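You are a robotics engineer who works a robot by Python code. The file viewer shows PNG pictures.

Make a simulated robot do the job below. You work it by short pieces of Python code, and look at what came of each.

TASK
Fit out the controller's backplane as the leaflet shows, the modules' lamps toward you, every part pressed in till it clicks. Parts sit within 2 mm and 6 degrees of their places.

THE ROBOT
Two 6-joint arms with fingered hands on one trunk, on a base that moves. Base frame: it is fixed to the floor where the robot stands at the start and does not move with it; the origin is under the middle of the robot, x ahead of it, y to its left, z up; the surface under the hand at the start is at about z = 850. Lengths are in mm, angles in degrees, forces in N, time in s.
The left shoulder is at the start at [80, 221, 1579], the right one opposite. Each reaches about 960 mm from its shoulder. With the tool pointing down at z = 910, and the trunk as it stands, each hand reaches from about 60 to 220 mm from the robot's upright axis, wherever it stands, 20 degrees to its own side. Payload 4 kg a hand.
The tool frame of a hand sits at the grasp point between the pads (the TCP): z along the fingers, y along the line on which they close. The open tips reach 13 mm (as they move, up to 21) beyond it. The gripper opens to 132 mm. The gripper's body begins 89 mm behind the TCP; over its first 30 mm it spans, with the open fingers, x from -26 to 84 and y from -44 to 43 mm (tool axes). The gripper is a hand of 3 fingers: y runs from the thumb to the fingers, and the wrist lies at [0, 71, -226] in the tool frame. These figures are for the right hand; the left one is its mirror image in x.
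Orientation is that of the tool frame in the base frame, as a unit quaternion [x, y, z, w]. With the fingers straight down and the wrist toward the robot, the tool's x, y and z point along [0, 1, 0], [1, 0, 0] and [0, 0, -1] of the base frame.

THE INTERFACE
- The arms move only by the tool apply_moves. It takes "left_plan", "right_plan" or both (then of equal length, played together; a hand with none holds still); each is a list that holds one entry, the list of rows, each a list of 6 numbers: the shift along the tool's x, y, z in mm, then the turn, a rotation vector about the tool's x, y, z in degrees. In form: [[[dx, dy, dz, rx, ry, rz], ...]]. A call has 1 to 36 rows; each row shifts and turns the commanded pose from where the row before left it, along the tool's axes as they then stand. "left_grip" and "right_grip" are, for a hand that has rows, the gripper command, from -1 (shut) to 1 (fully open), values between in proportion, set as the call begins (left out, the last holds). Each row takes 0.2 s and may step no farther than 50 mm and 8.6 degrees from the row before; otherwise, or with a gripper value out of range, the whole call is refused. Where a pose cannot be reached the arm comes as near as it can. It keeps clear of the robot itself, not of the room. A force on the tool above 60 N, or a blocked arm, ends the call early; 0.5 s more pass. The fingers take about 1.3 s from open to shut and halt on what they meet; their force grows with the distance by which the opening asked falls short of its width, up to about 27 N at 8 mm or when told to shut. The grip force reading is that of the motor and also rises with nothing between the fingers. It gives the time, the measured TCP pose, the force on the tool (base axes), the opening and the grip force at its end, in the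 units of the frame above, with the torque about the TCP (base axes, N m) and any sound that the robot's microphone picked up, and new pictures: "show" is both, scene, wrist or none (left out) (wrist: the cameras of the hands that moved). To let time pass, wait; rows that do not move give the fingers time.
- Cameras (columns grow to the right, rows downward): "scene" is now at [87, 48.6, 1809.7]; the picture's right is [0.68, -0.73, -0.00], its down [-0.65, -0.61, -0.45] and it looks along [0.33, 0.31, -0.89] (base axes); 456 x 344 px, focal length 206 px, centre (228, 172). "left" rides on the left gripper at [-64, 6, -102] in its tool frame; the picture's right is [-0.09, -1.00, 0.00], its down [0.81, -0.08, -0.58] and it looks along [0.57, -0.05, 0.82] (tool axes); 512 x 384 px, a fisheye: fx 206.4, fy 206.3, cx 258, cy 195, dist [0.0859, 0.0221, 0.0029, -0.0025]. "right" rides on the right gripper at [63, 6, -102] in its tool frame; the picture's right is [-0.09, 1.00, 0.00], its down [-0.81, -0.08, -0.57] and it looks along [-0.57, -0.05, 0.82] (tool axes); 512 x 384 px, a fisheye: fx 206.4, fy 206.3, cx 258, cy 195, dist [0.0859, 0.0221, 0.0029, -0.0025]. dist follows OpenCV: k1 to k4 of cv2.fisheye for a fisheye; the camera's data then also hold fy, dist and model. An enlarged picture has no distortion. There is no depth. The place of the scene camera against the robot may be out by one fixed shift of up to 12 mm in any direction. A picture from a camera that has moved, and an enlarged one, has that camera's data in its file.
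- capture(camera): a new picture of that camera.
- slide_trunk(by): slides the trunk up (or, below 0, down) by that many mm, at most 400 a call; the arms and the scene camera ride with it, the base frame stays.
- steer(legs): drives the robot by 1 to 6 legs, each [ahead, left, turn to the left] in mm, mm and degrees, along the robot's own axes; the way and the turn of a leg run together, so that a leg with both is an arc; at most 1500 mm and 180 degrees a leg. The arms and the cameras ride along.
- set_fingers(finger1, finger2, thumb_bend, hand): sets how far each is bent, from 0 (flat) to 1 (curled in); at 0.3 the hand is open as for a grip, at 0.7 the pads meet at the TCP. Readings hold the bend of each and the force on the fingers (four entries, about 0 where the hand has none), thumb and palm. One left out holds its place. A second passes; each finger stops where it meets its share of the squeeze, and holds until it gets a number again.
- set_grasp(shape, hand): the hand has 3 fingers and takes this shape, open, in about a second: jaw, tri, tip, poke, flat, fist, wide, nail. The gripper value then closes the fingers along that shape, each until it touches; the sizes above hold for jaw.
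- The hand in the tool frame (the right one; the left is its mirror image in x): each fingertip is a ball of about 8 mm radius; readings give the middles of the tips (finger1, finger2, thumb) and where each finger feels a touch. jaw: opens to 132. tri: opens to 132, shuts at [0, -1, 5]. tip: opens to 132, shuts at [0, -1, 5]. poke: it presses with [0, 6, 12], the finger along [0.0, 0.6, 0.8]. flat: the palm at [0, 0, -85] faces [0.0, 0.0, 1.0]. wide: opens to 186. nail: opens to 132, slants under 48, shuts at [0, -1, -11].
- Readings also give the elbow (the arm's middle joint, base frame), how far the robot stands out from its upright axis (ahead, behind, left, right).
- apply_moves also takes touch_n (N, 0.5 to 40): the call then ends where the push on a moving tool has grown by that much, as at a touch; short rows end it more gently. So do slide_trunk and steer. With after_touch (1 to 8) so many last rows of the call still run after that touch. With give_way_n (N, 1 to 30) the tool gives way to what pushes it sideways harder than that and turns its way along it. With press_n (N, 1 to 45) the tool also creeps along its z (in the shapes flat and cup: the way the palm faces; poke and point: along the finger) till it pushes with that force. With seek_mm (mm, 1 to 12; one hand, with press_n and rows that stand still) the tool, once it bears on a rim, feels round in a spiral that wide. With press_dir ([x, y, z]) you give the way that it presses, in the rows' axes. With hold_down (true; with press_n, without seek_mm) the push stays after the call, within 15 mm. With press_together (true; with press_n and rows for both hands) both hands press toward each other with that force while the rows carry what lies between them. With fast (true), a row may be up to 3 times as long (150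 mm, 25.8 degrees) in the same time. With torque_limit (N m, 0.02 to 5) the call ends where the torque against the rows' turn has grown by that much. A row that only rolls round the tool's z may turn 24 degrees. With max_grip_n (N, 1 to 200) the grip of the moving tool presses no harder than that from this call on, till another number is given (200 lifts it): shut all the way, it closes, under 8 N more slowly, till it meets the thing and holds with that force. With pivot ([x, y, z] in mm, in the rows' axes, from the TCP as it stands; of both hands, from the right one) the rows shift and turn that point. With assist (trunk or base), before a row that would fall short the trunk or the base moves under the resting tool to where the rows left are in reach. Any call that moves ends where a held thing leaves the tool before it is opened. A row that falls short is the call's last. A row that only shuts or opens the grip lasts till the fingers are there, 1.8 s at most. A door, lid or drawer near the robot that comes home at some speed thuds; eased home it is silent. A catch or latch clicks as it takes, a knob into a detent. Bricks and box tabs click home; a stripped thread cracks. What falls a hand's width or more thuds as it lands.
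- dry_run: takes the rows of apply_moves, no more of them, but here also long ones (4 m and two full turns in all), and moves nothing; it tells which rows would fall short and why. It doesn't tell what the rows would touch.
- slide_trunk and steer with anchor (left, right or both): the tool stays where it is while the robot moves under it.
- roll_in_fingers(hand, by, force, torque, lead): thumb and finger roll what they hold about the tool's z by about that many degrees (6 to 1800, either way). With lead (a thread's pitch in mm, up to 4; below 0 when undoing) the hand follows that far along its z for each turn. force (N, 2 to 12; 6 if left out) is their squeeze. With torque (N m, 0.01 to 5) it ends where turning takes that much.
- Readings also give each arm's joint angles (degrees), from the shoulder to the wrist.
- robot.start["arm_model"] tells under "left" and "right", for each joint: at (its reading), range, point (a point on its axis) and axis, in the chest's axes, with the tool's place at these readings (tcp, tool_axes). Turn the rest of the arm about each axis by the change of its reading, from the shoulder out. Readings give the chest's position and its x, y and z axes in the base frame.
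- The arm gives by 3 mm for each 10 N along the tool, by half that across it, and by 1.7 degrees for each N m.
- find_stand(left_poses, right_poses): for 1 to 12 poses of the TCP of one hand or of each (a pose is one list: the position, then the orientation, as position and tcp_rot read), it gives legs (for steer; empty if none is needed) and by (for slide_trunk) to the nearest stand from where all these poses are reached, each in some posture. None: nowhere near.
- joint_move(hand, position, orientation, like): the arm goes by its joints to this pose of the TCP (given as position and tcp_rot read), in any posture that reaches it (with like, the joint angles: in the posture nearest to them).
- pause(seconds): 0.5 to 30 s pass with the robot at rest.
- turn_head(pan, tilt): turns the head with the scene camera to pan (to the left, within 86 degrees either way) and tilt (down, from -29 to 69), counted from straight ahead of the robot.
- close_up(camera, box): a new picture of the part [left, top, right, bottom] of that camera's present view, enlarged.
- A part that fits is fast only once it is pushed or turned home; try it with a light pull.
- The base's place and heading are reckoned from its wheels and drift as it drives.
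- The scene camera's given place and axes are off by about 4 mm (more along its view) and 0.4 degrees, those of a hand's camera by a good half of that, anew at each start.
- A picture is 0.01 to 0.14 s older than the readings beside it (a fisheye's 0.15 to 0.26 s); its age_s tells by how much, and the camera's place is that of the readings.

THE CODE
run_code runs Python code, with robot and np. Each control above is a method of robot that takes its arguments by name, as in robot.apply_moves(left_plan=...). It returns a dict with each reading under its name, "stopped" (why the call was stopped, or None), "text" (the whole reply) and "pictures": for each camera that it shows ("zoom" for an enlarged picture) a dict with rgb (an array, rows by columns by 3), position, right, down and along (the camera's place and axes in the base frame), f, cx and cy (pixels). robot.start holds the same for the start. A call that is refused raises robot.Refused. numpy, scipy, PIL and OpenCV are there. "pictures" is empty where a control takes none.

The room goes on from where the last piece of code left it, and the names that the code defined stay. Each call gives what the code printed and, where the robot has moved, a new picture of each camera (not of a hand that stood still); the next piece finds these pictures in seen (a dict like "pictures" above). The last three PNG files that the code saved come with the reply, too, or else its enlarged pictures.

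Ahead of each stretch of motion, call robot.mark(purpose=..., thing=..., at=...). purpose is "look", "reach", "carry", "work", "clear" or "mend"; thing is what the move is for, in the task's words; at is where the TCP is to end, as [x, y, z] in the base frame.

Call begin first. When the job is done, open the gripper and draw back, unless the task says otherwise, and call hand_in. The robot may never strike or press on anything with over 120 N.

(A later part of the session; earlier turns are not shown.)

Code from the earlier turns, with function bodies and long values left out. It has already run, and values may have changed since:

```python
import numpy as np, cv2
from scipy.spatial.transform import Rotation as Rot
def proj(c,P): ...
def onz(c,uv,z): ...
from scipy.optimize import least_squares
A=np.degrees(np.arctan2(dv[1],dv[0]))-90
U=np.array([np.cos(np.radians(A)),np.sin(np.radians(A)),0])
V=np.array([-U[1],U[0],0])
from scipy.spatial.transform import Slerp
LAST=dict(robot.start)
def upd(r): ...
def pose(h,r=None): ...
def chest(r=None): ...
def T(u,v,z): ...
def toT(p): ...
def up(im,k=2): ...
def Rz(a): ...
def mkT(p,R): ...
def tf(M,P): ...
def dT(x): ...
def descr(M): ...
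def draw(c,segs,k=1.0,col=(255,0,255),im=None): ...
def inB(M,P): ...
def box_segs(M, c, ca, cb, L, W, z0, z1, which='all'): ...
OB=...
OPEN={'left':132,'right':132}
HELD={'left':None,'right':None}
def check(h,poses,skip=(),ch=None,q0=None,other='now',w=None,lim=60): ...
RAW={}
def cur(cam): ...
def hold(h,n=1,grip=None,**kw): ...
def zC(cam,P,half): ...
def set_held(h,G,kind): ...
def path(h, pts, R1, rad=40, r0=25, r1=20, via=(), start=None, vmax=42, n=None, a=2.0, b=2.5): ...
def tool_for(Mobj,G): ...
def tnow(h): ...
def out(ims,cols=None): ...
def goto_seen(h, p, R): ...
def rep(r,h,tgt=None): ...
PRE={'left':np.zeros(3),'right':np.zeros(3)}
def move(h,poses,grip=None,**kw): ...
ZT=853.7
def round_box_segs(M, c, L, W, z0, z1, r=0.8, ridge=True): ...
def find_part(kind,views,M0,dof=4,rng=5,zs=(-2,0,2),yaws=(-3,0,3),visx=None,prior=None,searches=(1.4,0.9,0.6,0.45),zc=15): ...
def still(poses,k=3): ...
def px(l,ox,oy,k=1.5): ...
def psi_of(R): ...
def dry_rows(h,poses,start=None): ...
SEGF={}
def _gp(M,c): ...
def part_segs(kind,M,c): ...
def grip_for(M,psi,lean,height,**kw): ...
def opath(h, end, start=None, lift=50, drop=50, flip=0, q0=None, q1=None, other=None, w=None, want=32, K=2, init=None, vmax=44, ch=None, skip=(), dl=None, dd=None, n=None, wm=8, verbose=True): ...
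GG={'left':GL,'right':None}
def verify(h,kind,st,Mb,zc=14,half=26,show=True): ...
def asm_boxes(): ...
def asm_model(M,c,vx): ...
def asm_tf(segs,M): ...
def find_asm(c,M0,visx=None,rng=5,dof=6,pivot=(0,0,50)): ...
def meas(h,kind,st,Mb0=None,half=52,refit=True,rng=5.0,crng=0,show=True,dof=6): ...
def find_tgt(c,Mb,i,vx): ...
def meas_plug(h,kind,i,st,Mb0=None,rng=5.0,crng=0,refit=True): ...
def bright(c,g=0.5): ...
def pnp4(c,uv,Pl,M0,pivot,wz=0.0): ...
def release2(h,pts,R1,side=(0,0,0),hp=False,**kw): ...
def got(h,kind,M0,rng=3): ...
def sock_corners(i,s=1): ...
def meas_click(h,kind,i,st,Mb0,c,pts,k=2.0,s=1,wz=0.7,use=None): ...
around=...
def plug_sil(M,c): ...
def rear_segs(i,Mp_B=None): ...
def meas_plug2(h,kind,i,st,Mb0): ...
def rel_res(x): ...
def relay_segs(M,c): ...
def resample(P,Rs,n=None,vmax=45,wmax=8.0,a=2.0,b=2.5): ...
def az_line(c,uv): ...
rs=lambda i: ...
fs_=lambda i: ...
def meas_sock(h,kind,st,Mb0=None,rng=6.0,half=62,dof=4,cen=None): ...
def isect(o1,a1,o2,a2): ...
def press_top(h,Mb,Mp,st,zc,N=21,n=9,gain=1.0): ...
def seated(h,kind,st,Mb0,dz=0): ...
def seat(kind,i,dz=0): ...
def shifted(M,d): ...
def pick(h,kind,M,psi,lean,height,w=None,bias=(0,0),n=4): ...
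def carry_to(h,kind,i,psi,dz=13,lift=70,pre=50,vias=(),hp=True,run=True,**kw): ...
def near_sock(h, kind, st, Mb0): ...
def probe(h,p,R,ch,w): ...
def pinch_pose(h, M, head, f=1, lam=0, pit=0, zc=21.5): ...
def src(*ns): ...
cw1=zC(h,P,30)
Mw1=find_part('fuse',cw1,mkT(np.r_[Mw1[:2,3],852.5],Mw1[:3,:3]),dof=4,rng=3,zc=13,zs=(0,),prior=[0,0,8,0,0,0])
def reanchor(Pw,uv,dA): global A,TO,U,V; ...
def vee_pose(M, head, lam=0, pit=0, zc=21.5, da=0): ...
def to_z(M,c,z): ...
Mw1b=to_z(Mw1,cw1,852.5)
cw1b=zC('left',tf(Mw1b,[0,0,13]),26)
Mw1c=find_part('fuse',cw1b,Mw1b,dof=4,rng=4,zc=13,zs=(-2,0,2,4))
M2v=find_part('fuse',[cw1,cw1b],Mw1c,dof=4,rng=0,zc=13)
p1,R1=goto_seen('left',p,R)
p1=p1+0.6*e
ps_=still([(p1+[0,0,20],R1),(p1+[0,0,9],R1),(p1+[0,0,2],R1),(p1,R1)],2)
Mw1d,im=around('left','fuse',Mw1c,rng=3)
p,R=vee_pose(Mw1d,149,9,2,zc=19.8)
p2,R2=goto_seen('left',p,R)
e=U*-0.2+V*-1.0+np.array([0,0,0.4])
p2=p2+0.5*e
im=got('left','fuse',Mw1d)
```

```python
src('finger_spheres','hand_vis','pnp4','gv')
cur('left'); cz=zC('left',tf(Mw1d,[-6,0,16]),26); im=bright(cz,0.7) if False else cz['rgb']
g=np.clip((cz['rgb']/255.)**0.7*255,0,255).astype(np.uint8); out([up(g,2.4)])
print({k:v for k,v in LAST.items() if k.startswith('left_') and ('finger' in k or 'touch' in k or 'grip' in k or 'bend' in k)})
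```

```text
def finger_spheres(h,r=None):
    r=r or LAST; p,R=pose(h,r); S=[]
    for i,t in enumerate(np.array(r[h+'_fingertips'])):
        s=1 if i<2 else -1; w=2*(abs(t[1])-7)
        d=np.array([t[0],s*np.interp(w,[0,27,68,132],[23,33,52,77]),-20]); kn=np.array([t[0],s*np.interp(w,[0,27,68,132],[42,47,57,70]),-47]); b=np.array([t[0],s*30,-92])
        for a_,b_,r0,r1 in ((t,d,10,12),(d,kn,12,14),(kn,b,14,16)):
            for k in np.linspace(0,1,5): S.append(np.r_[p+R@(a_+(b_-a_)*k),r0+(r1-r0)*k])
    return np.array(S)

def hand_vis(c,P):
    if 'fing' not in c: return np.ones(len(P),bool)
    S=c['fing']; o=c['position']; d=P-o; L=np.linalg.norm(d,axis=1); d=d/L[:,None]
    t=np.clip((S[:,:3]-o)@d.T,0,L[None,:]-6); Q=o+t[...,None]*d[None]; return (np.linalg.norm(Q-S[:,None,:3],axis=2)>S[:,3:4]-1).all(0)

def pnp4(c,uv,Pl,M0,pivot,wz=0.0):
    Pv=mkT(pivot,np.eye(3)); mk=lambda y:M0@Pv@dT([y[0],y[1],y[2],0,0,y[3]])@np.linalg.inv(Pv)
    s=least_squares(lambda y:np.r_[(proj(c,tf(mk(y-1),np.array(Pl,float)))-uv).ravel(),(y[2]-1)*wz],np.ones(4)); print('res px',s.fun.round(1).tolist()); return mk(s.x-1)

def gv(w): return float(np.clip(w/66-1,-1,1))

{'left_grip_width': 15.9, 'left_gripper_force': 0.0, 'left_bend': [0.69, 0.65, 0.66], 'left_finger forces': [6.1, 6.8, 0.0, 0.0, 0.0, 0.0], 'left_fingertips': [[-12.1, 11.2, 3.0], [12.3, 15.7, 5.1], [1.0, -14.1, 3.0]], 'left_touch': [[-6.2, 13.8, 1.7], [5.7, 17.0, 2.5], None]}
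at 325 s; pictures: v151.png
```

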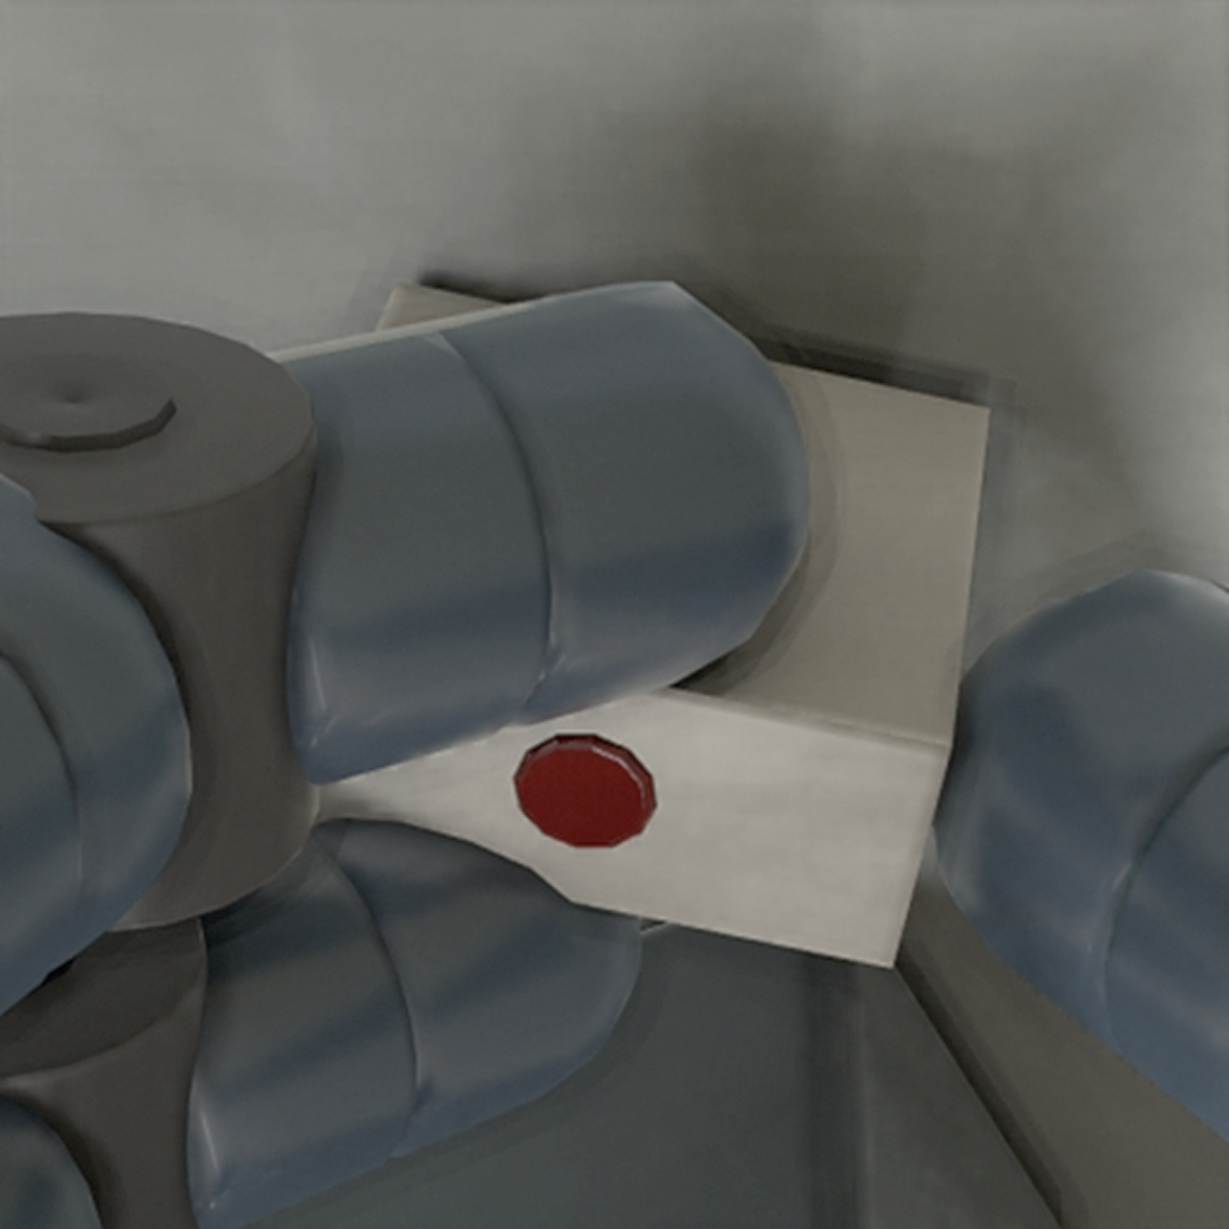

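```python
def pnp6(c,uv,Pl,M0,pivot=(0,0,13)):
    Pv=mkT(pivot,np.eye(3)); mk=lambda y:M0@Pv@dT(y)@np.linalg.inv(Pv)
    s=least_squares(lambda y:(proj(c,tf(mk(y-1),np.array(Pl,float)))-uv).ravel(),np.ones(6)); print('res px',s.fun.round(1).tolist()); return mk(s.x-1)
uv=px([[400,283],[989,408],[948,745],[892,968],[585,790]],0,0,2.4)
Pl=[[-13.85,5.85,0.1],[13.85,5.85,0.1],[13.85,5.85,25.85],[13.85,-5.85,25.85],[0,0,26.3]]
Mq=pnp6(cz,uv,Pl,shifted(Mw1d,-Mw1d[:3,0]*8)); print(descr(Mq))
Mq2=find_part('fuse',cz,Mq,dof=6,rng=0,searches=(0.6,0.45,0.4),zc=13); print(descr(Mq2))
for M in (Mq,Mq2):
    G=np.linalg.inv(tnow('left'))@M
    print('centre top in tool',tf(G,[0,0,26]).round(1),'euler',Rot.from_matrix(G[:3,:3]).as_euler('ZYX',degrees=True).round(1),'tips in part',inB(G,np.array(LAST['left_fingertips'],float)).round(1).tolist(),'touch',inB(G,np.array(LAST['left_touch'][:2],float)).round(1).tolist())
    print('bottom corners z',tf(M,[[a,b,0] for a in (-14,14) for b in (-6,6)])[:,2].round(1))
out([draw(cz,box_segs(Mq,cz,0,0,28,12,0,26),1.6,im=up(g,1.6)),draw(cz,part_segs('fuse',Mq2,cz),1.6,im=up(g,1.6))])
```

```text
res px [-0.5, -0.3, 0.9, 1.1, 0.6, 0.1, -0.2, -2.3, -0.9, 1.4]
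([863.67, 768.94, 856.03], [-34.34, -8.09, -3.47])
fit [(114, 0)] med 0.004 inl 0.99
([863.68, 769.78, 857.08], [-34.44, -7.78, -3.94])
centre top in tool [ 0.1 11.2 -2.7] euler [ -84.5    5.2 -174.1] tips in part [[-1.6, 11.5, 19.3], [-4.0, -13.3, 19.9], [24.7, 0.7, 18.0]] touch [[-3.5, 5.6, 21.4], [-5.6, -6.6, 22.0]]
bottom corners z [854.4 853.7 858.4 857.6]
centre top in tool [-0.7 11.5 -3.9] euler [ -84.5    4.9 -174.6] tips in part [[-1.4, 10.7, 18.2], [-3.7, -14.1, 18.6], [24.9, -0.1, 17.0]] touch [[-3.3, 4.8, 20.2], [-5.4, -7.4, 20.8]]
bottom corners z [855.6 854.8 859.4 858.6]
at 325 s; pictures: v152.png
```

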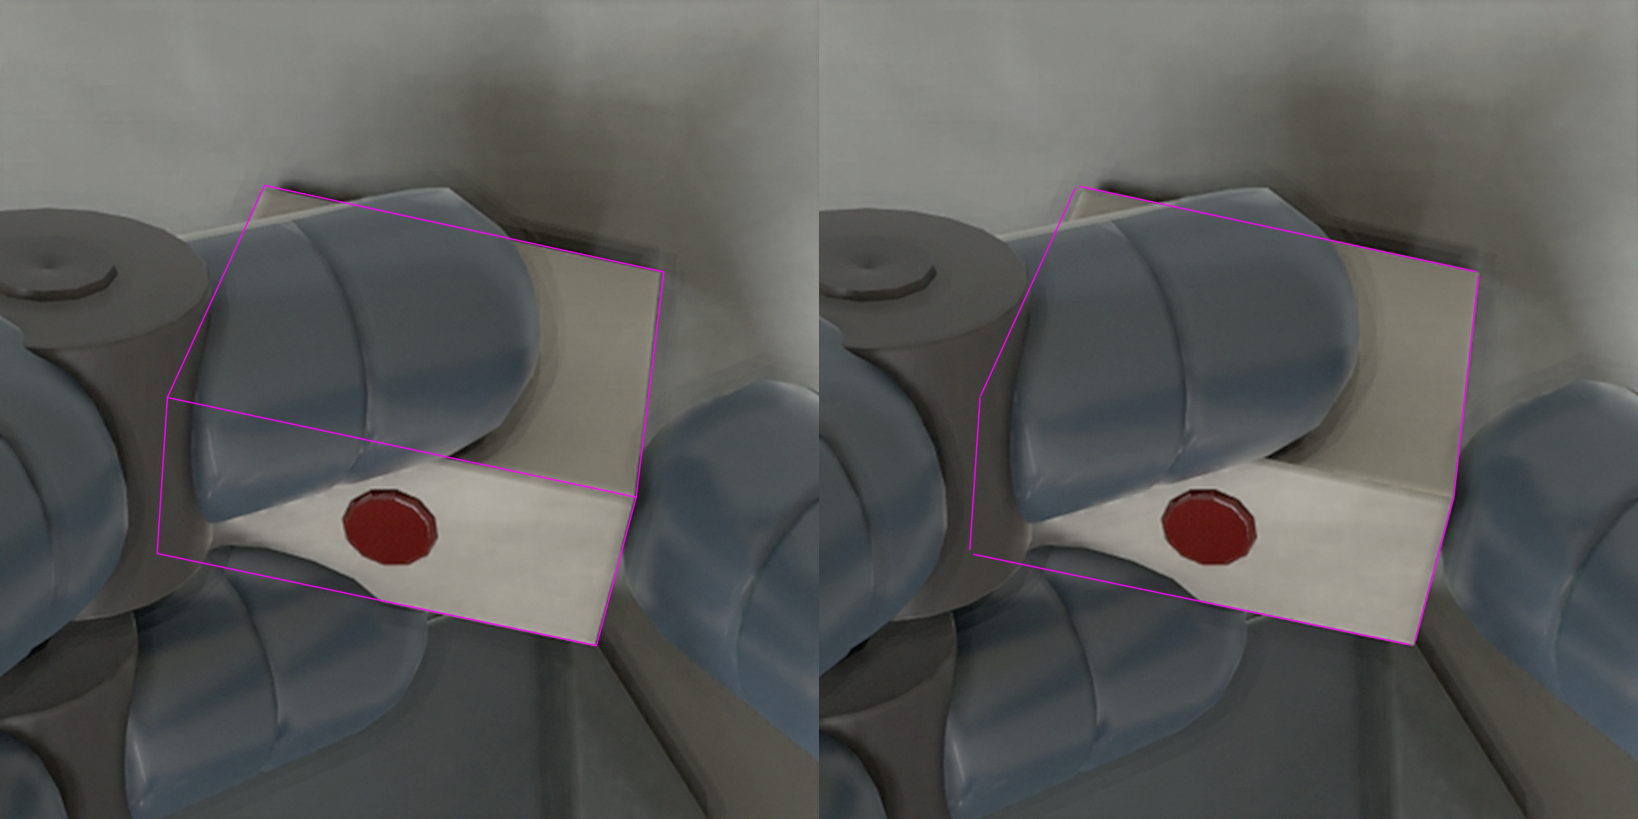

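```python
GG['left']=np.linalg.inv(tnow('left'))@Mq; set_held('left',GG['left'],'fuse'); OPEN['left']=19.5
p0,R0=pose('left')
ps_=still([(p0+[0,0,4],R0),(p0+[0,0,12]+V*1,R0),(p0+[0,0,24]+V*3,R0),(p0+[0,0,30]+V*4,R0)],3)
robot.mark(purpose='carry',thing='white fuse',at=[float(x) for x in ps_[-1][0]])
r=move('left',ps_); print(r['left_fingertips'],r['left_finger forces'],r['left_touch'])
cur('left'); M0=tnow('left')@GG['left']; cz=zC('left',tf(M0,[0,0,14]),24); g=np.clip((cz['rgb']/255.)**0.7*255,0,255).astype(np.uint8)
out([draw(cz,box_segs(M0,cz,0,0,28,12,0,26),2,im=up(g,2))])
```

```text
left t=326.0 stop=stopped in row 1 (left hand): the held thing left the tool; the commanded pose is now the  uvz=[870.7, 764.0, 881.1] F=[1.5, -0.7, 3.8] w=19.4 q=[7, 34, 0, 30, 48, -44, 116] chest=1571.7 err=[1.0, -5.2, -28.4]
[[-12.4, 16.3, 5.1], [11.1, 20.2, 6.4], [0.3, -18.9, 4.0]] [7.0, 7.5, 0.0, 0.1, 0.0, 0.1] [[-6.0, 19.4, 3.7], [4.9, 21.5, 3.3], None]
at 326 s; pictures: scene, left, v153.png
```

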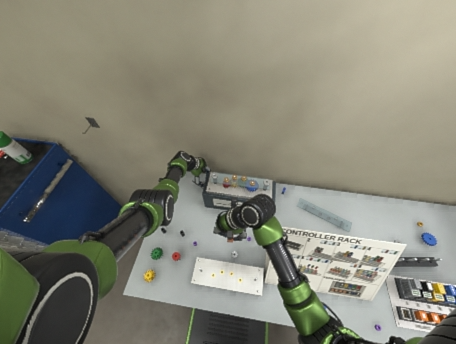

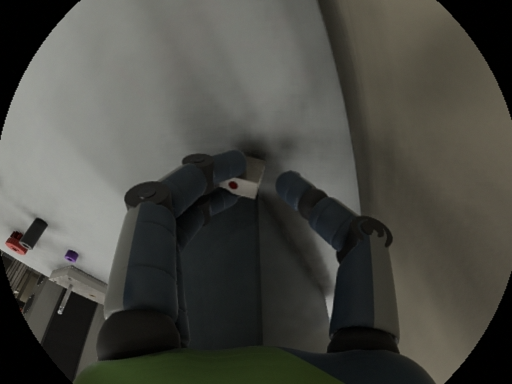

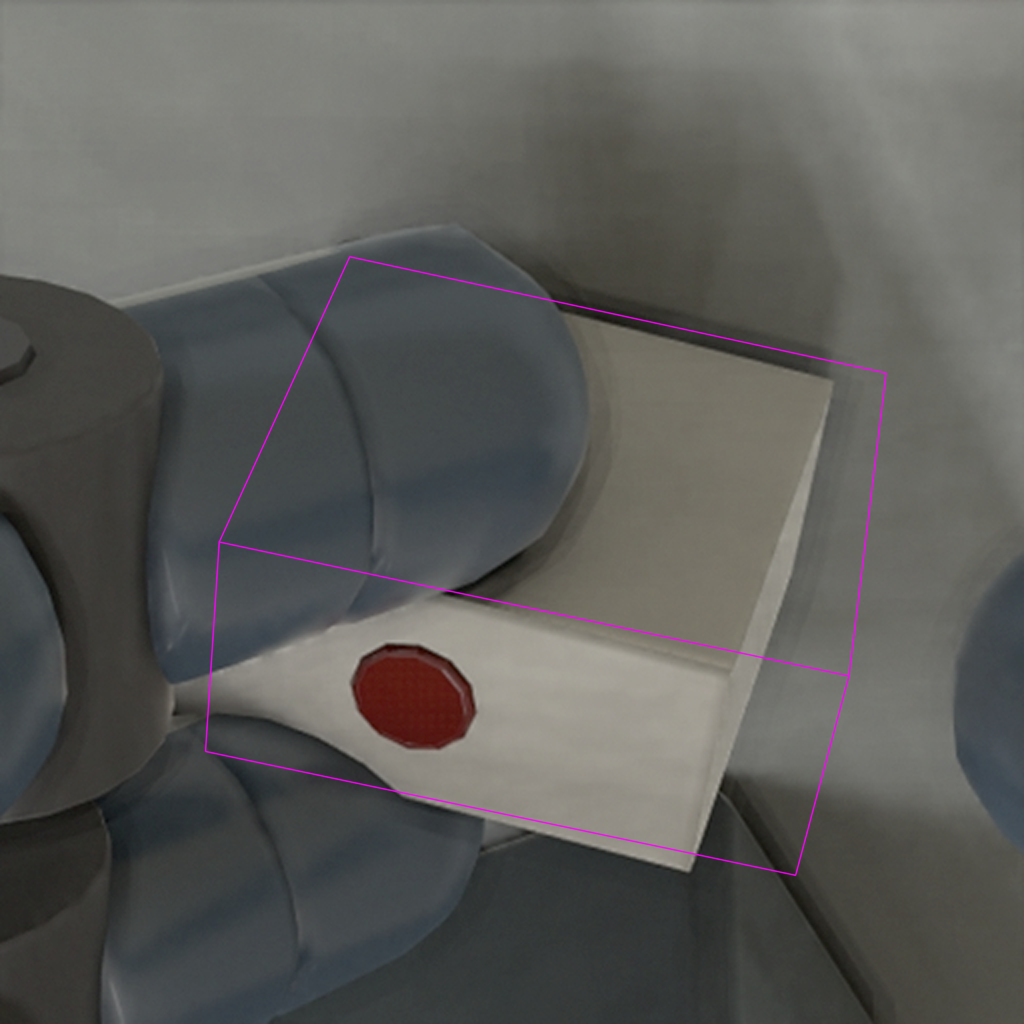

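```python
uv=px([[832,380],[728,672],[691,871],[413,696],[793,575]],0,0,2)
Pl=[[13.85,5.85,0.1],[13.85,5.85,25.85],[13.85,-5.85,25.85],[0,0,26.3],[13.85,-5.85,0.1]]
Mq=pnp6(cz,uv,Pl,M0); print(descr(Mq))
Mq2=find_part('fuse',cz,Mq,dof=6,rng=0,searches=(0.6,0.45,0.4),zc=13); print(descr(Mq2))
for M in (Mq,Mq2):
    G=np.linalg.inv(tnow('left'))@M
    print('centre top in tool',tf(G,[0,0,26]).round(1),'euler',Rot.from_matrix(G[:3,:3]).as_euler('ZYX',degrees=True).round(1),'tips in part',inB(G,np.array(LAST['left_fingertips'],float)).round(1).tolist(),'touch',inB(G,np.array(LAST['left_touch'][:2],float)).round(1).tolist())
    print('bottom corners z',tf(M,[[a,b,0] for a in (-14,14) for b in (-6,6)])[:,2].round(1))
cw=zC('left',T(720,820,854),150)
out([draw(cz,box_segs(Mq,cz,0,0,28,12,0,26),1.6,im=up(g,1.6)),up(cw['rgb'],1.6)])
```

```text
res px [0.9, 2.3, 1.4, -1.3, -0.8, -1.0, -1.4, 1.9, -0.1, -1.9]
([861.94, 768.88, 859.09], [-32.95, -13.84, -4.35])
fit [(134, 0)] med 0.005 inl 0.99
([862.34, 770.69, 861.59], [-32.98, -13.43, -6.3])
centre top in tool [-0.1 16.  -2.2] euler [ -85.    11.1 -174.9] tips in part [[-2.7, 11.5, 18.1], [-4.8, -12.2, 19.3], [33.0, 1.5, 13.1]] touch [[-4.9, 5.1, 20.5], [-6.0, -5.9, 22.1]]
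bottom corners z [856.2 855.3 862.9 862. ]
centre top in tool [-2.3 16.2 -5. ] euler [ -85.    10.7 -176.8] tips in part [[-2.8, 9.5, 15.7], [-4.8, -14.3, 16.0], [33.0, -0.4, 10.6]] touch [[-5.0, 2.9, 17.9], [-6.1, -8.1, 19.1]]
bottom corners z [859.  857.7 865.5 864.2]
at 326 s; pictures: v154.png
```

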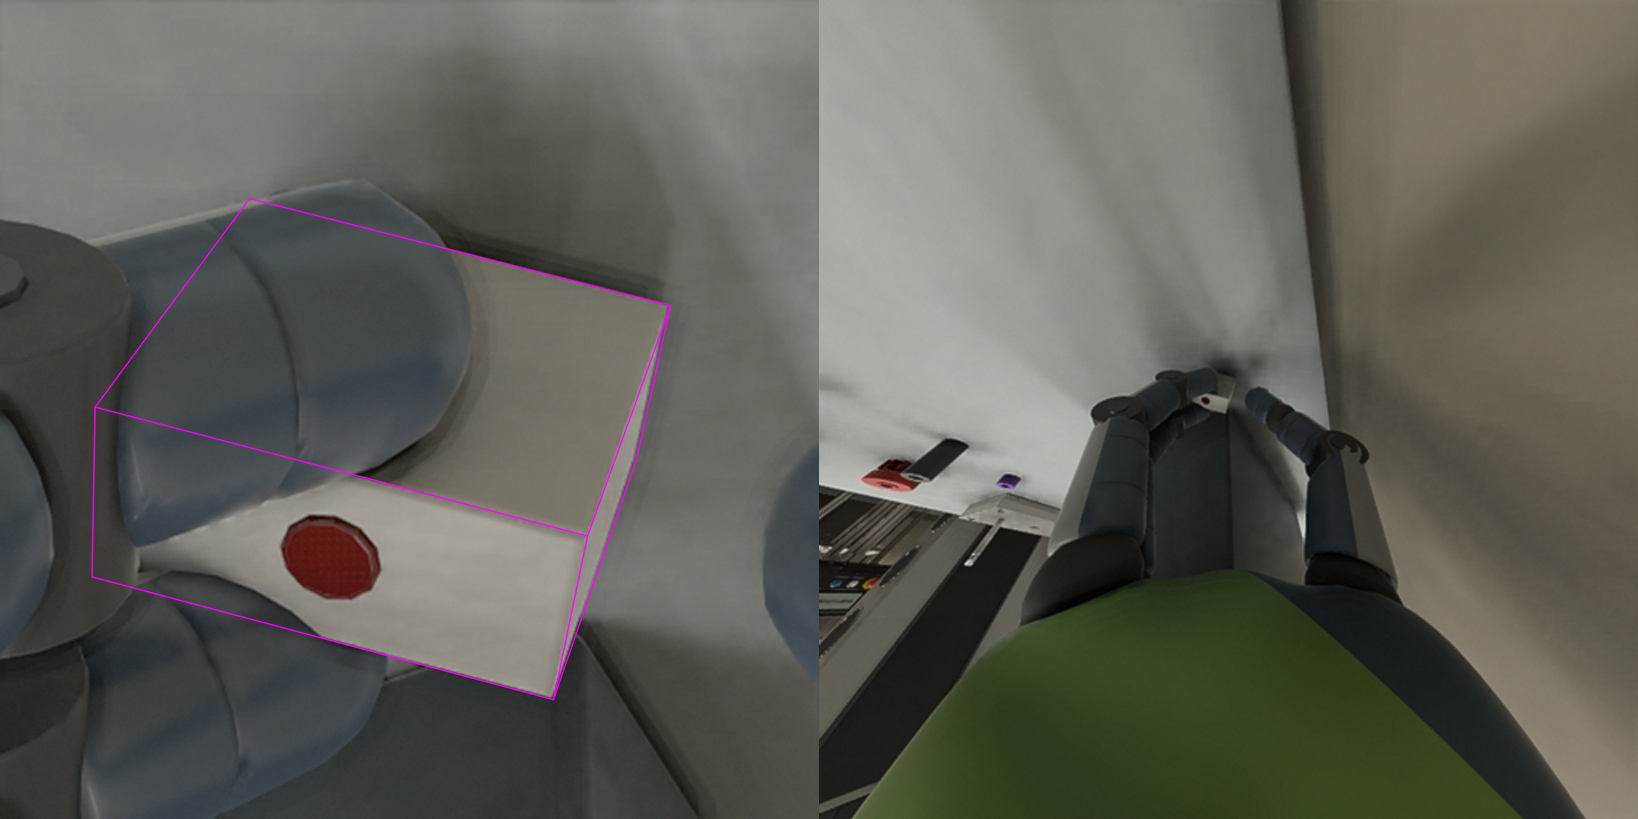

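```python
GG['left']=np.linalg.inv(tnow('left'))@Mq; set_held('left',GG['left'],'fuse')
Mt=mkT(T(712,822,854.5),Rz(A-22)); p1,R1=tool_for(Mt,GG['left']); print(toT(p1),psi_of(R1),np.degrees(np.arccos(-R1[2,2])))
p0,R0=pose('left'); PRE['left']=np.array([0,0,1.2])
ps_=still(path('left',[p0+[0,0,16]+V*3,T(835,815,p0[2]+32),p1+[0,0,34]+U*30,p1+[0,0,7]],R1,r0=75,r1=15,rad=22,vmax=26),2)
Q=check('left',ps_,lim=45,skip=('wfuse',)); print(dry_rows('left',ps_))
# regrip pose check
for hd_ in (5,15,25):
    pa,Ra=grip_for(mkT(T(708,822,854),Rz(A+hd_)),100,0,23); print(hd_,round(psi_of(Ra)),probe('left',pa,Ra,chest(),26))
```

```text
[726.5 817.  875.2] 162.08411309359866 12.183151937015737
left rows 12 bad [] end q [10.0, 9.0, 0.0, 72.0, 19.0, -58.0, 146.0] minmargin 25.2 {'wall': (15, 0), 'sample': (17, 0), 'table': (6, 9), 'sample1': (34, 0)}
([], '')
5 95 D637 m26 q6=-89 sample:32 sample1:50 sample2:75
15 105 D629 m28 q6=-84 sample:31 sample1:49 sample2:72
25 115 D621 m26 q6=-78 sample:32 sample1:49 sample2:71
at 326 s; pictures: scene
```

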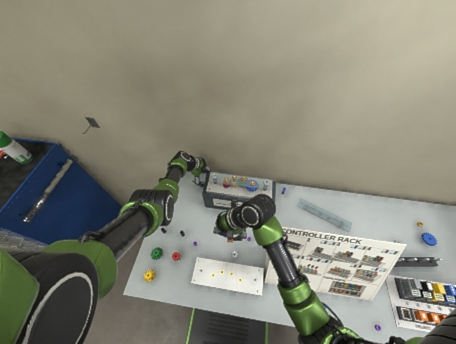

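```python
robot.mark(purpose='mend',thing='white fuse',at=[float(x) for x in p1])
r=move('left',ps_); print(r['left_fingertips'],r['left_finger forces'],r['left_touch'])
cur('left'); M0=tnow('left')@GG['left']; cz=zC('left',tf(M0,[0,0,14]),24); g=np.clip((cz['rgb']/255.)**0.8*255,0,255).astype(np.uint8)
out([draw(cz,box_segs(M0,cz,0,0,28,12,0,26),2,im=up(g,2))]); print(descr(M0))
```

```text
left t=328.7 stop=None uvz=[726.0, 817.2, 883.0] F=[0.3, -0.5, -0.8] w=18.8 q=[10, 8, 0, 73, 19, -59, 146] chest=1572.3 err=[-0.5, 0.2, 0.8]
  >> left_mean force: [-0.05, 0.03, 0.07]
[[-11.6, 18.0, 5.8], [12.0, 18.5, 6.0], [0.3, -18.9, 4.0]] [6.2, 6.2, 0.0, 0.0, 0.1, 0.1] [[-5.2, 22.0, 4.5], [7.1, 17.8, 4.1], None]
([710.87, 823.01, 862.31], [-22.05, -0.09, -0.18])
at 329 s; pictures: scene, left, v155.png
```

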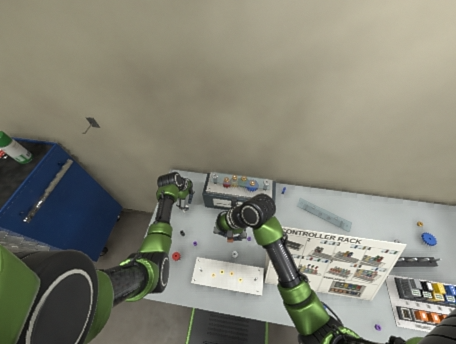

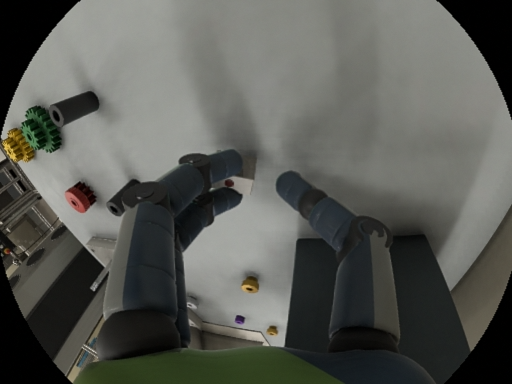

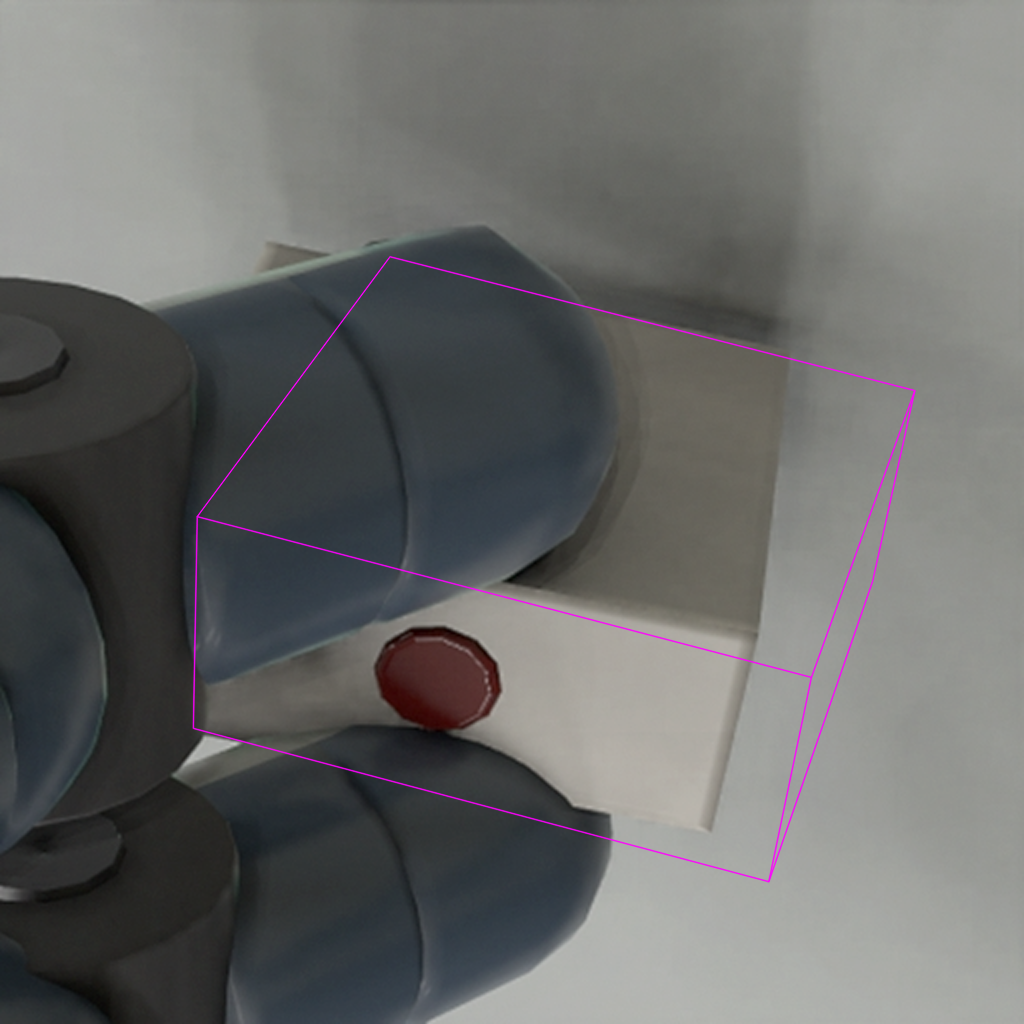

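```python
uv=px([[267,242],[789,353],[757,633],[710,831],[437,678]],0,0,2)
Pl=[[-13.85,5.85,0.1],[13.85,5.85,0.1],[13.85,5.85,25.85],[13.85,-5.85,25.85],[0,0,26.3]]
Mq=pnp6(cz,uv,Pl,M0); print(descr(Mq)); G=np.linalg.inv(tnow('left'))@Mq
print('centre top in tool',tf(G,[0,0,26]).round(1),'euler',Rot.from_matrix(G[:3,:3]).as_euler('ZYX',degrees=True).round(1),'tips in part',inB(G,np.array(LAST['left_fingertips'],float)).round(1).tolist(),'touch',inB(G,np.array(LAST['left_touch'][:2],float)).round(1).tolist())
print('bottom corners z',tf(Mq,[[a,b,0] for a in (-14,14) for b in (-6,6)])[:,2].round(1))
out([draw(cz,box_segs(Mq,cz,0,0,28,12,0,26),1.6,im=up(g,1.6))])
```

```text
res px [-0.2, -0.2, 0.5, 0.6, 0.4, -0.1, -0.2, -1.2, -0.4, 0.9]
([704.0, 824.65, 860.84], [-24.68, 8.66, -1.45])
centre top in tool [ 0.1 18.7  0.2] euler [ -83.2    2.1 -175.7] tips in part [[-0.9, 11.3, 19.6], [1.4, -12.2, 21.0], [37.2, 3.9, 20.5]] touch [[-4.1, 4.6, 21.5], [1.5, -7.1, 22.5]]
bottom corners z [863.1 862.8 858.9 858.6]
at 329 s; pictures: v156.png
```

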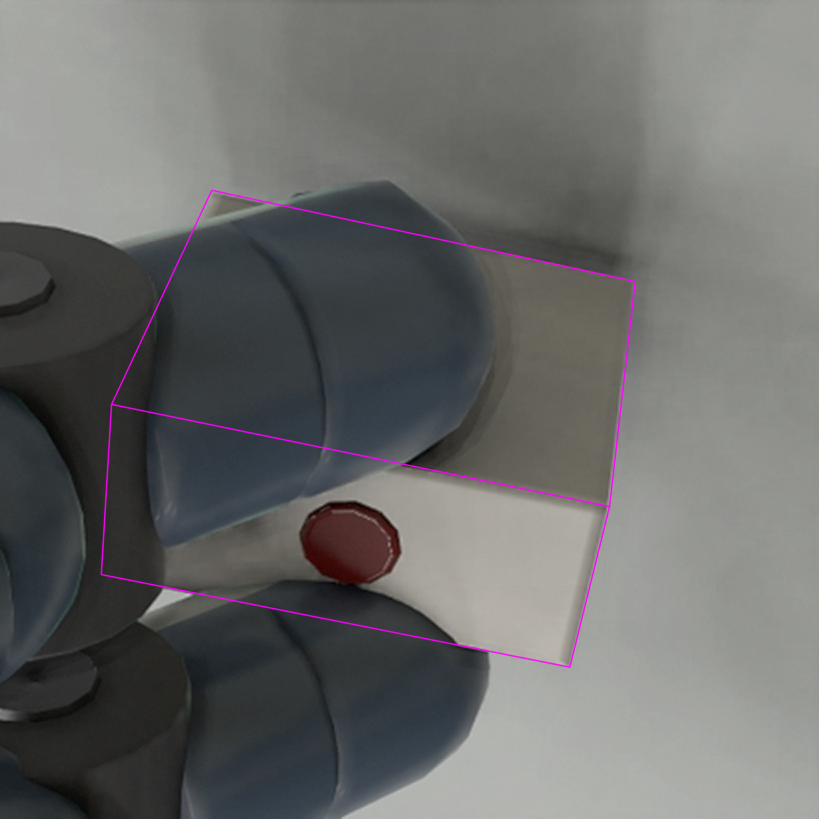

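```python
GG['left']=G; set_held('left',G,'fuse')
Mt=mkT(np.r_[Mq[:2,3],0],Rz(A-24.7))
ps_=[goto_seen('left',*tool_for(mkT(Mt[:3,3]+[0,0,z],Slerp([0,1],Rot.from_matrix([Mq[:3,:3],Mt[:3,:3]]))(k).as_matrix()),G)) for z,k in ((859.5,0.5),(857,1),(855,1),(853.5,1),(852,1),(850.5,1),(849.5,1))]
print(dry_rows('left',ps_))
r=move('left',ps_,touch_n=1.5); print(r['left_fingertips'],r['left_finger forces'],r['left_bend'])
cur('left'); M0=tnow('left')@G; cz=zC('left',tf(M0,[0,0,14]),24); g=np.clip((cz['rgb']/255.)**0.8*255,0,255).astype(np.uint8)
out([draw(cz,box_segs(M0,cz,0,0,28,12,0,26),1.6,im=up(g,1.6))]); print(descr(M0))
```

```text
([], '')
left t=330.6 stop=stopped in row 7 (left hand): the force on the tool changed by as much as was asked; the c uvz=[722.9, 818.9, 878.6] F=[0.3, 0.2, 0.0] w=19.9 q=[12, 3, 0, 78, 27, -52, 139] chest=1572.3 err=[0.5, 0.7, 3.8]
[[-12.3, 17.2, 4.9], [12.4, 18.4, 5.2], [0.3, -18.9, 4.0]] [6.5, 6.1, 0.0, 0.0, 0.0, 0.1] [0.64, 0.63, 0.64]
([704.55, 824.45, 852.63], [-24.56, 0.32, 0.21])
at 331 s; pictures: scene, left, v157.png
```

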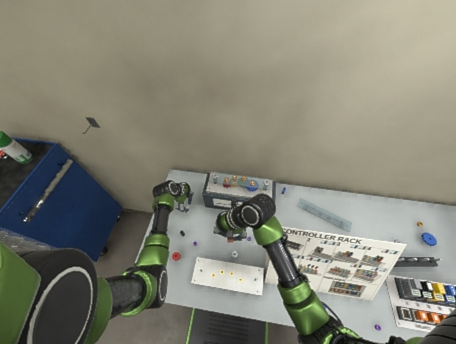

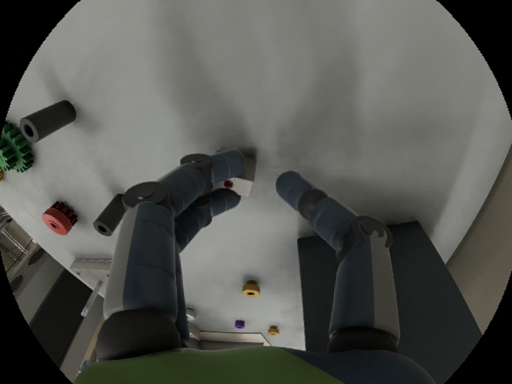

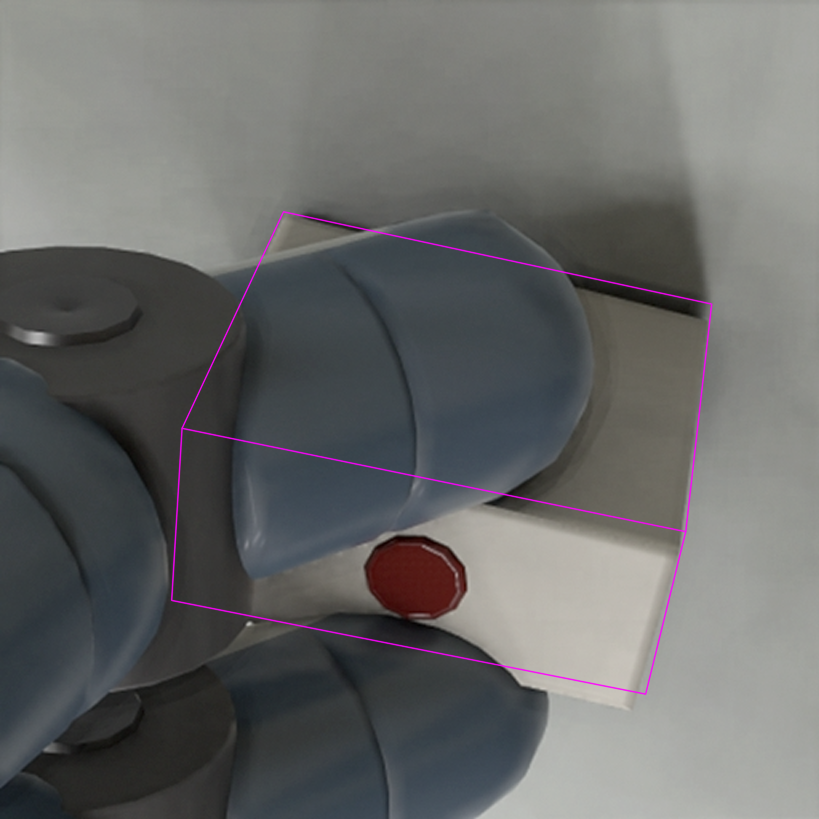

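```python
r=upd(robot.set_fingers(finger1=0.48,hand='left')); rep(r,'left'); print(r['left_fingertips'],r['left_finger forces'],r['left_bend'],r['left_touch'])
cur('left'); cz=zC('left',tf(M0,[-4,0,14]),32); g=np.clip((cz['rgb']/255.)**0.8*255,0,255).astype(np.uint8); out([up(g,2)])
```

```text
left t=331.9 stop=None uvz=[721.7, 818.7, 878.2] F=[-0.1, 0.3, 0.4] w=50.1 q=[12, 3, 0, 78, 27, -52, 139] chest=1572.3
  >> left_mean force: [0.2, 0.0, 0.86]
Traceback (most recent call last):
  File "code244", line 1, in <module>
    r=upd(robot.set_fingers(finger1=0.48,hand='left')); rep(r,'left'); print(r['left_fingertips'],r['left_finger forces'],r['left_bend'],r['left_touch'])
                                                                                                                                         ~^^^^^^^^^^^^^^
KeyError: 'left_touch'
at 332 s; pictures: scene, left
```

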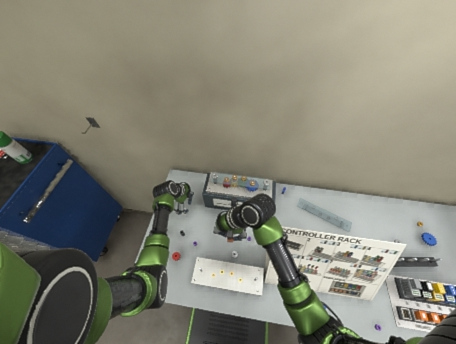

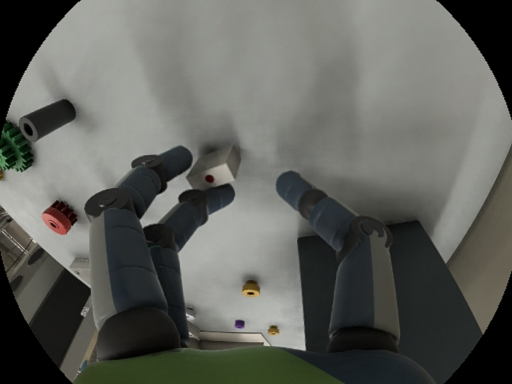

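```python
HELD['left']=None; print(LAST['left_fingertips'],LAST['left_finger forces'])
cur('left'); P=onz(RAW['left'],np.array([[214.,168.]]),ZT+13)[0]; cz=zC('left',P,27)
M0=mkT(np.r_[P[:2],852.6],Rz(A+10)); Mw1e=find_part('fuse',cz,M0,dof=4,rng=5,zc=13,zs=(-2,0,2),yaws=(-12,-8,-4,0,4,8,12)); print(descr(Mw1e))
print('tips in part',inB(np.linalg.inv(tnow('left'))@Mw1e,np.array(LAST['left_fingertips'],float)).round(1).tolist())
out([draw(cz,part_segs('fuse',Mw1e,cz),1.6)])
```

```text
[[-12.0, 46.0, 4.9], [11.9, 22.4, 7.2], [0.3, -18.9, 4.0]] [0.1, 0.0, 0.0, 0.0, 0.1, 0.0]
fit [(139, 0)] med 0.057 inl 0.96
([694.09, 827.09, 851.35], [9.05, 0.0, 0.0])
tips in part [[-8.9, 17.2, 22.8], [1.1, -14.9, 20.9], [43.3, -23.2, 21.2]]
at 332 s; pictures: v158.png
```

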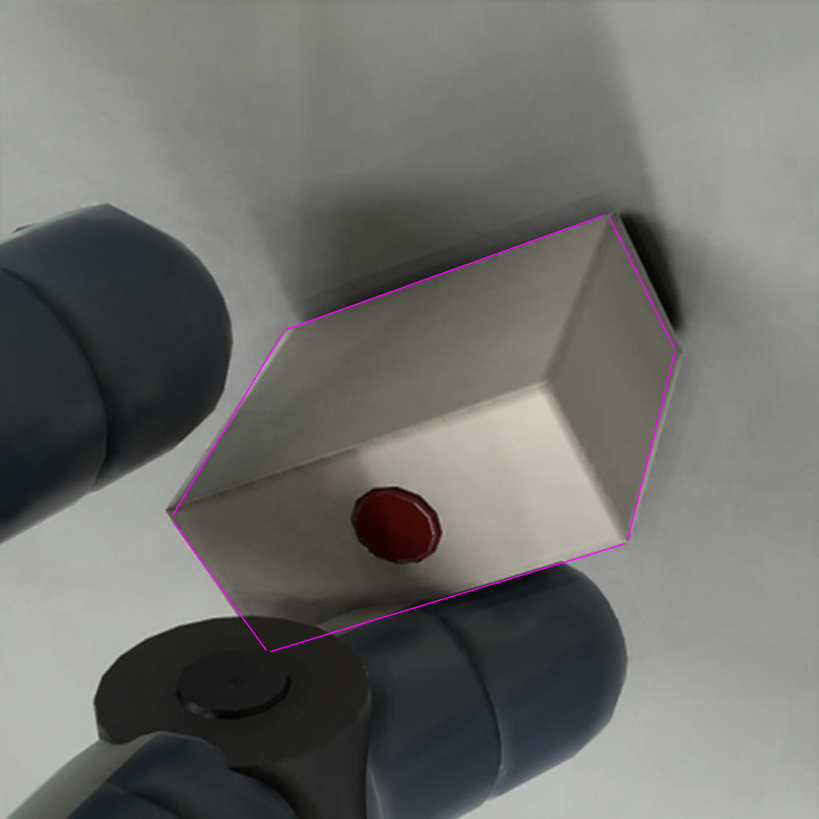

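```python
p0,R0=pose('left'); b=Mw1e[:3,1]
FH=23.0
pa,Ra=grip_for(Mw1e,99,0,FH); pa1,Ra1=goto_seen('left',pa,Ra); print(toT(pa1),psi_of(Ra1))
ps_=path('left',[p0+[0,0,24]-b*0.7,pa1+[0,0,34],pa1+[0,0,17]],Ra1,r0=22,r1=4,rad=10,vmax=16)
print(len(ps_),[np.round(toT(p)).tolist()+[round(psi_of(R))] for p,R in ps_]); check('left',ps_,lim=40,w=30,skip=('wfuse',)); print(dry_rows('left',ps_))
```

```text
[692.8 828.6 879.6] 99.21226468891797
12 [[722.0, 818.0, 884.0, 162], [721.0, 819.0, 897.0, 162], [716.0, 820.0, 903.0, 156], [712.0, 822.0, 906.0, 149], [709.0, 823.0, 907.0, 141], [705.0, 824.0, 909.0, 134], [702.0, 825.0, 910.0, 126], [698.0, 827.0, 911.0, 119], [695.0, 828.0, 909.0, 111], [693.0, 829.0, 905.0, 104], [693.0, 829.0, 900.0, 99], [693.0, 829.0, 897.0, 99]]
left rows 12 bad [] end q [18.0, 7.0, 0.0, 75.0, 39.0, -91.0, 78.0] minmargin 21.5 {'sample': (38, 7), 'table': (16, 0)}
([], '')
at 332 s; pictures: scene
```

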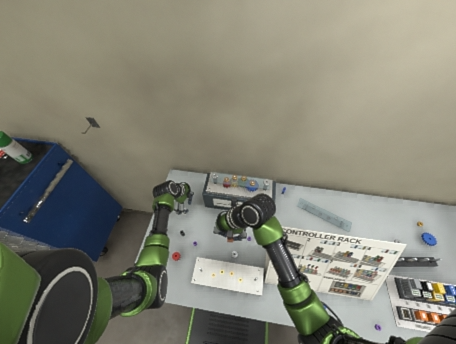

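```python
robot.mark(purpose='mend',thing='white fuse',at=[float(x) for x in pa1])
r=move('left',ps_[:3])
r=move('left',still(ps_[3:],2),grip=26)
Mw1f,im=around('left','fuse',Mw1e,rng=4); out([up(im,1.4)])
```

```text
left t=333.3 stop=None uvz=[716.8, 821.6, 903.1] F=[-0.7, 0.7, -0.2] w=49.4 q=[13, 2, 0, 83, 29, -59, 134] chest=1572.3 err=[0.8, 1.5, -0.2]
left t=335.6 stop=None uvz=[692.9, 827.5, 898.0] F=[-0.1, -0.1, 0.3] w=26.5 q=[18, 6, 0, 77, 40, -91, 78] chest=1572.3 err=[0.1, -1.1, 1.4]
  >> left_mean force: [0.05, 0.18, -0.38]
fit [(200, 0)] med 0.018 inl 1.0
([694.53, 828.72, 852.64], [9.04, 0.0, 0.0])
tips in part [[10.6, 20.2, 38.6], [-13.5, 19.6, 38.2], [-1.7, -22.9, 39.3]]
at 336 s; pictures: scene, left, v159.png
```

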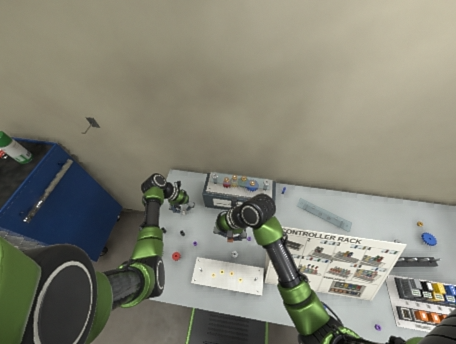

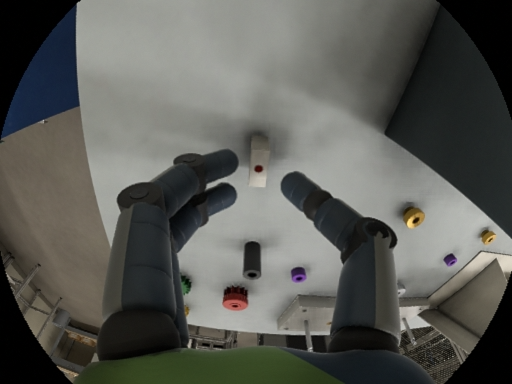

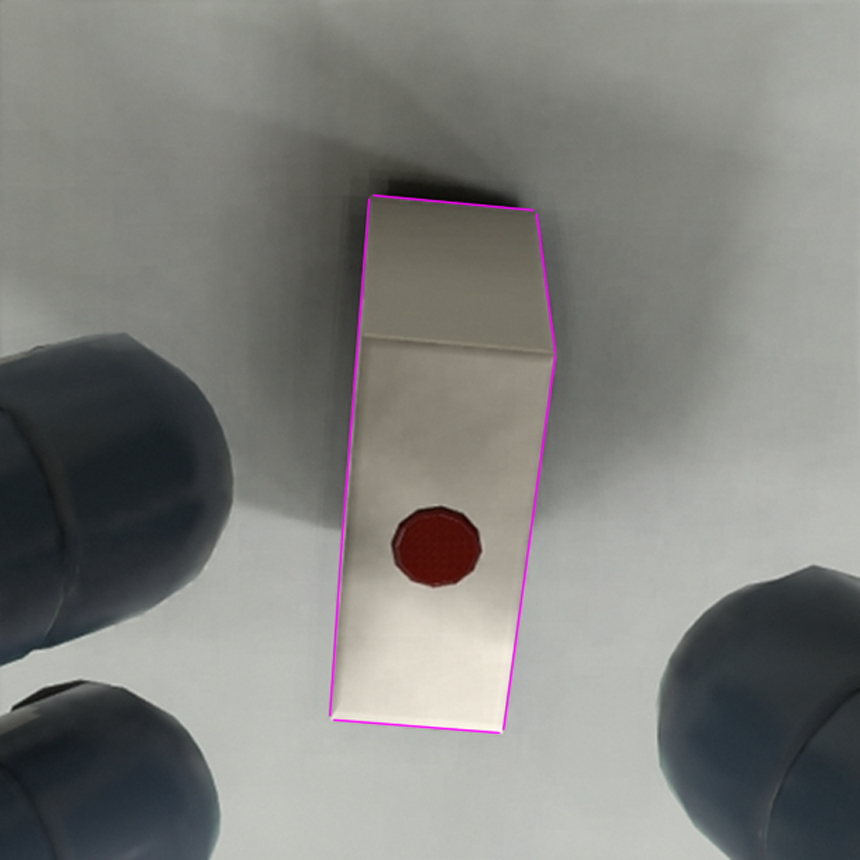

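```python
pa,Ra=grip_for(Mw1f,99,0,22.5); pa1,Ra1=goto_seen('left',pa,Ra); e=U*0.1+V*-1.1+np.array([0,0,1.4]); pa1=pa1+0.6*e
r=move('left',still([(pa1+[0,0,9],Ra1),(pa1+[0,0,2],Ra1),(pa1,Ra1)],2))
M2,im=around('left','fuse',Mw1f,rng=3); pa,Ra=grip_for(M2,99,0,22.5); pa1,Ra1=goto_seen('left',pa,Ra); d=pa1-pose('left')[0]; print('last step',(d@np.c_[U,V,[0,0,1]]).round(1))
if np.linalg.norm(d)<3:
    r=move('left',[(pa1,Ra1)]*4,grip=0); OPEN['left']=r['left_grip_width']; out([up(im,1.25),got('left','fuse',M2)])
else: out([im])
```

```text
left t=337.0 stop=None uvz=[693.7, 827.4, 882.1] F=[0.3, -0.4, -0.6] w=26.5 q=[18, 7, 0, 73, 40, -88, 76] chest=1572.3 err=[-0.6, -1.4, 0.0]
  >> left_mean force: [-0.07, 0.03, 0.07]
fit [(181, 0)] med 0.018 inl 1.0
([696.22, 828.78, 853.67], [9.05, 0.0, 0.0])
tips in part [[12.1, 21.3, 23.0], [-12.0, 20.7, 22.5], [-0.1, -21.8, 23.7]]
last step [ 0.   0.6 -1.1]
left t=338.3 stop=None uvz=[693.3, 827.4, 879.8] F=[0.7, 0.5, -0.3] w=9.7 q=[18, 8, 0, 72, 39, -88, 76] chest=1572.3 err=[-0.4, -0.6, -1.2]
  >> left_mean force: [-0.06, 0.05, -0.11]
fit [(173, 0)] med 0.012 inl 0.95
([695.08, 828.81, 855.11], [9.05, -1.09, -2.1]) tips in part [[12.2, 11.0, 20.4], [-11.7, 10.7, 21.6], [-0.1, -11.6, 22.4]] [9.8, 9.8, 0.0, 0.0, 19.7, 0.1] [[-12.2, 11.1, 5.5], [11.8, 10.9, 5.0], [0.2, -11.4, 2.9]]
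at 338 s; pictures: scene, left, v160.png
```

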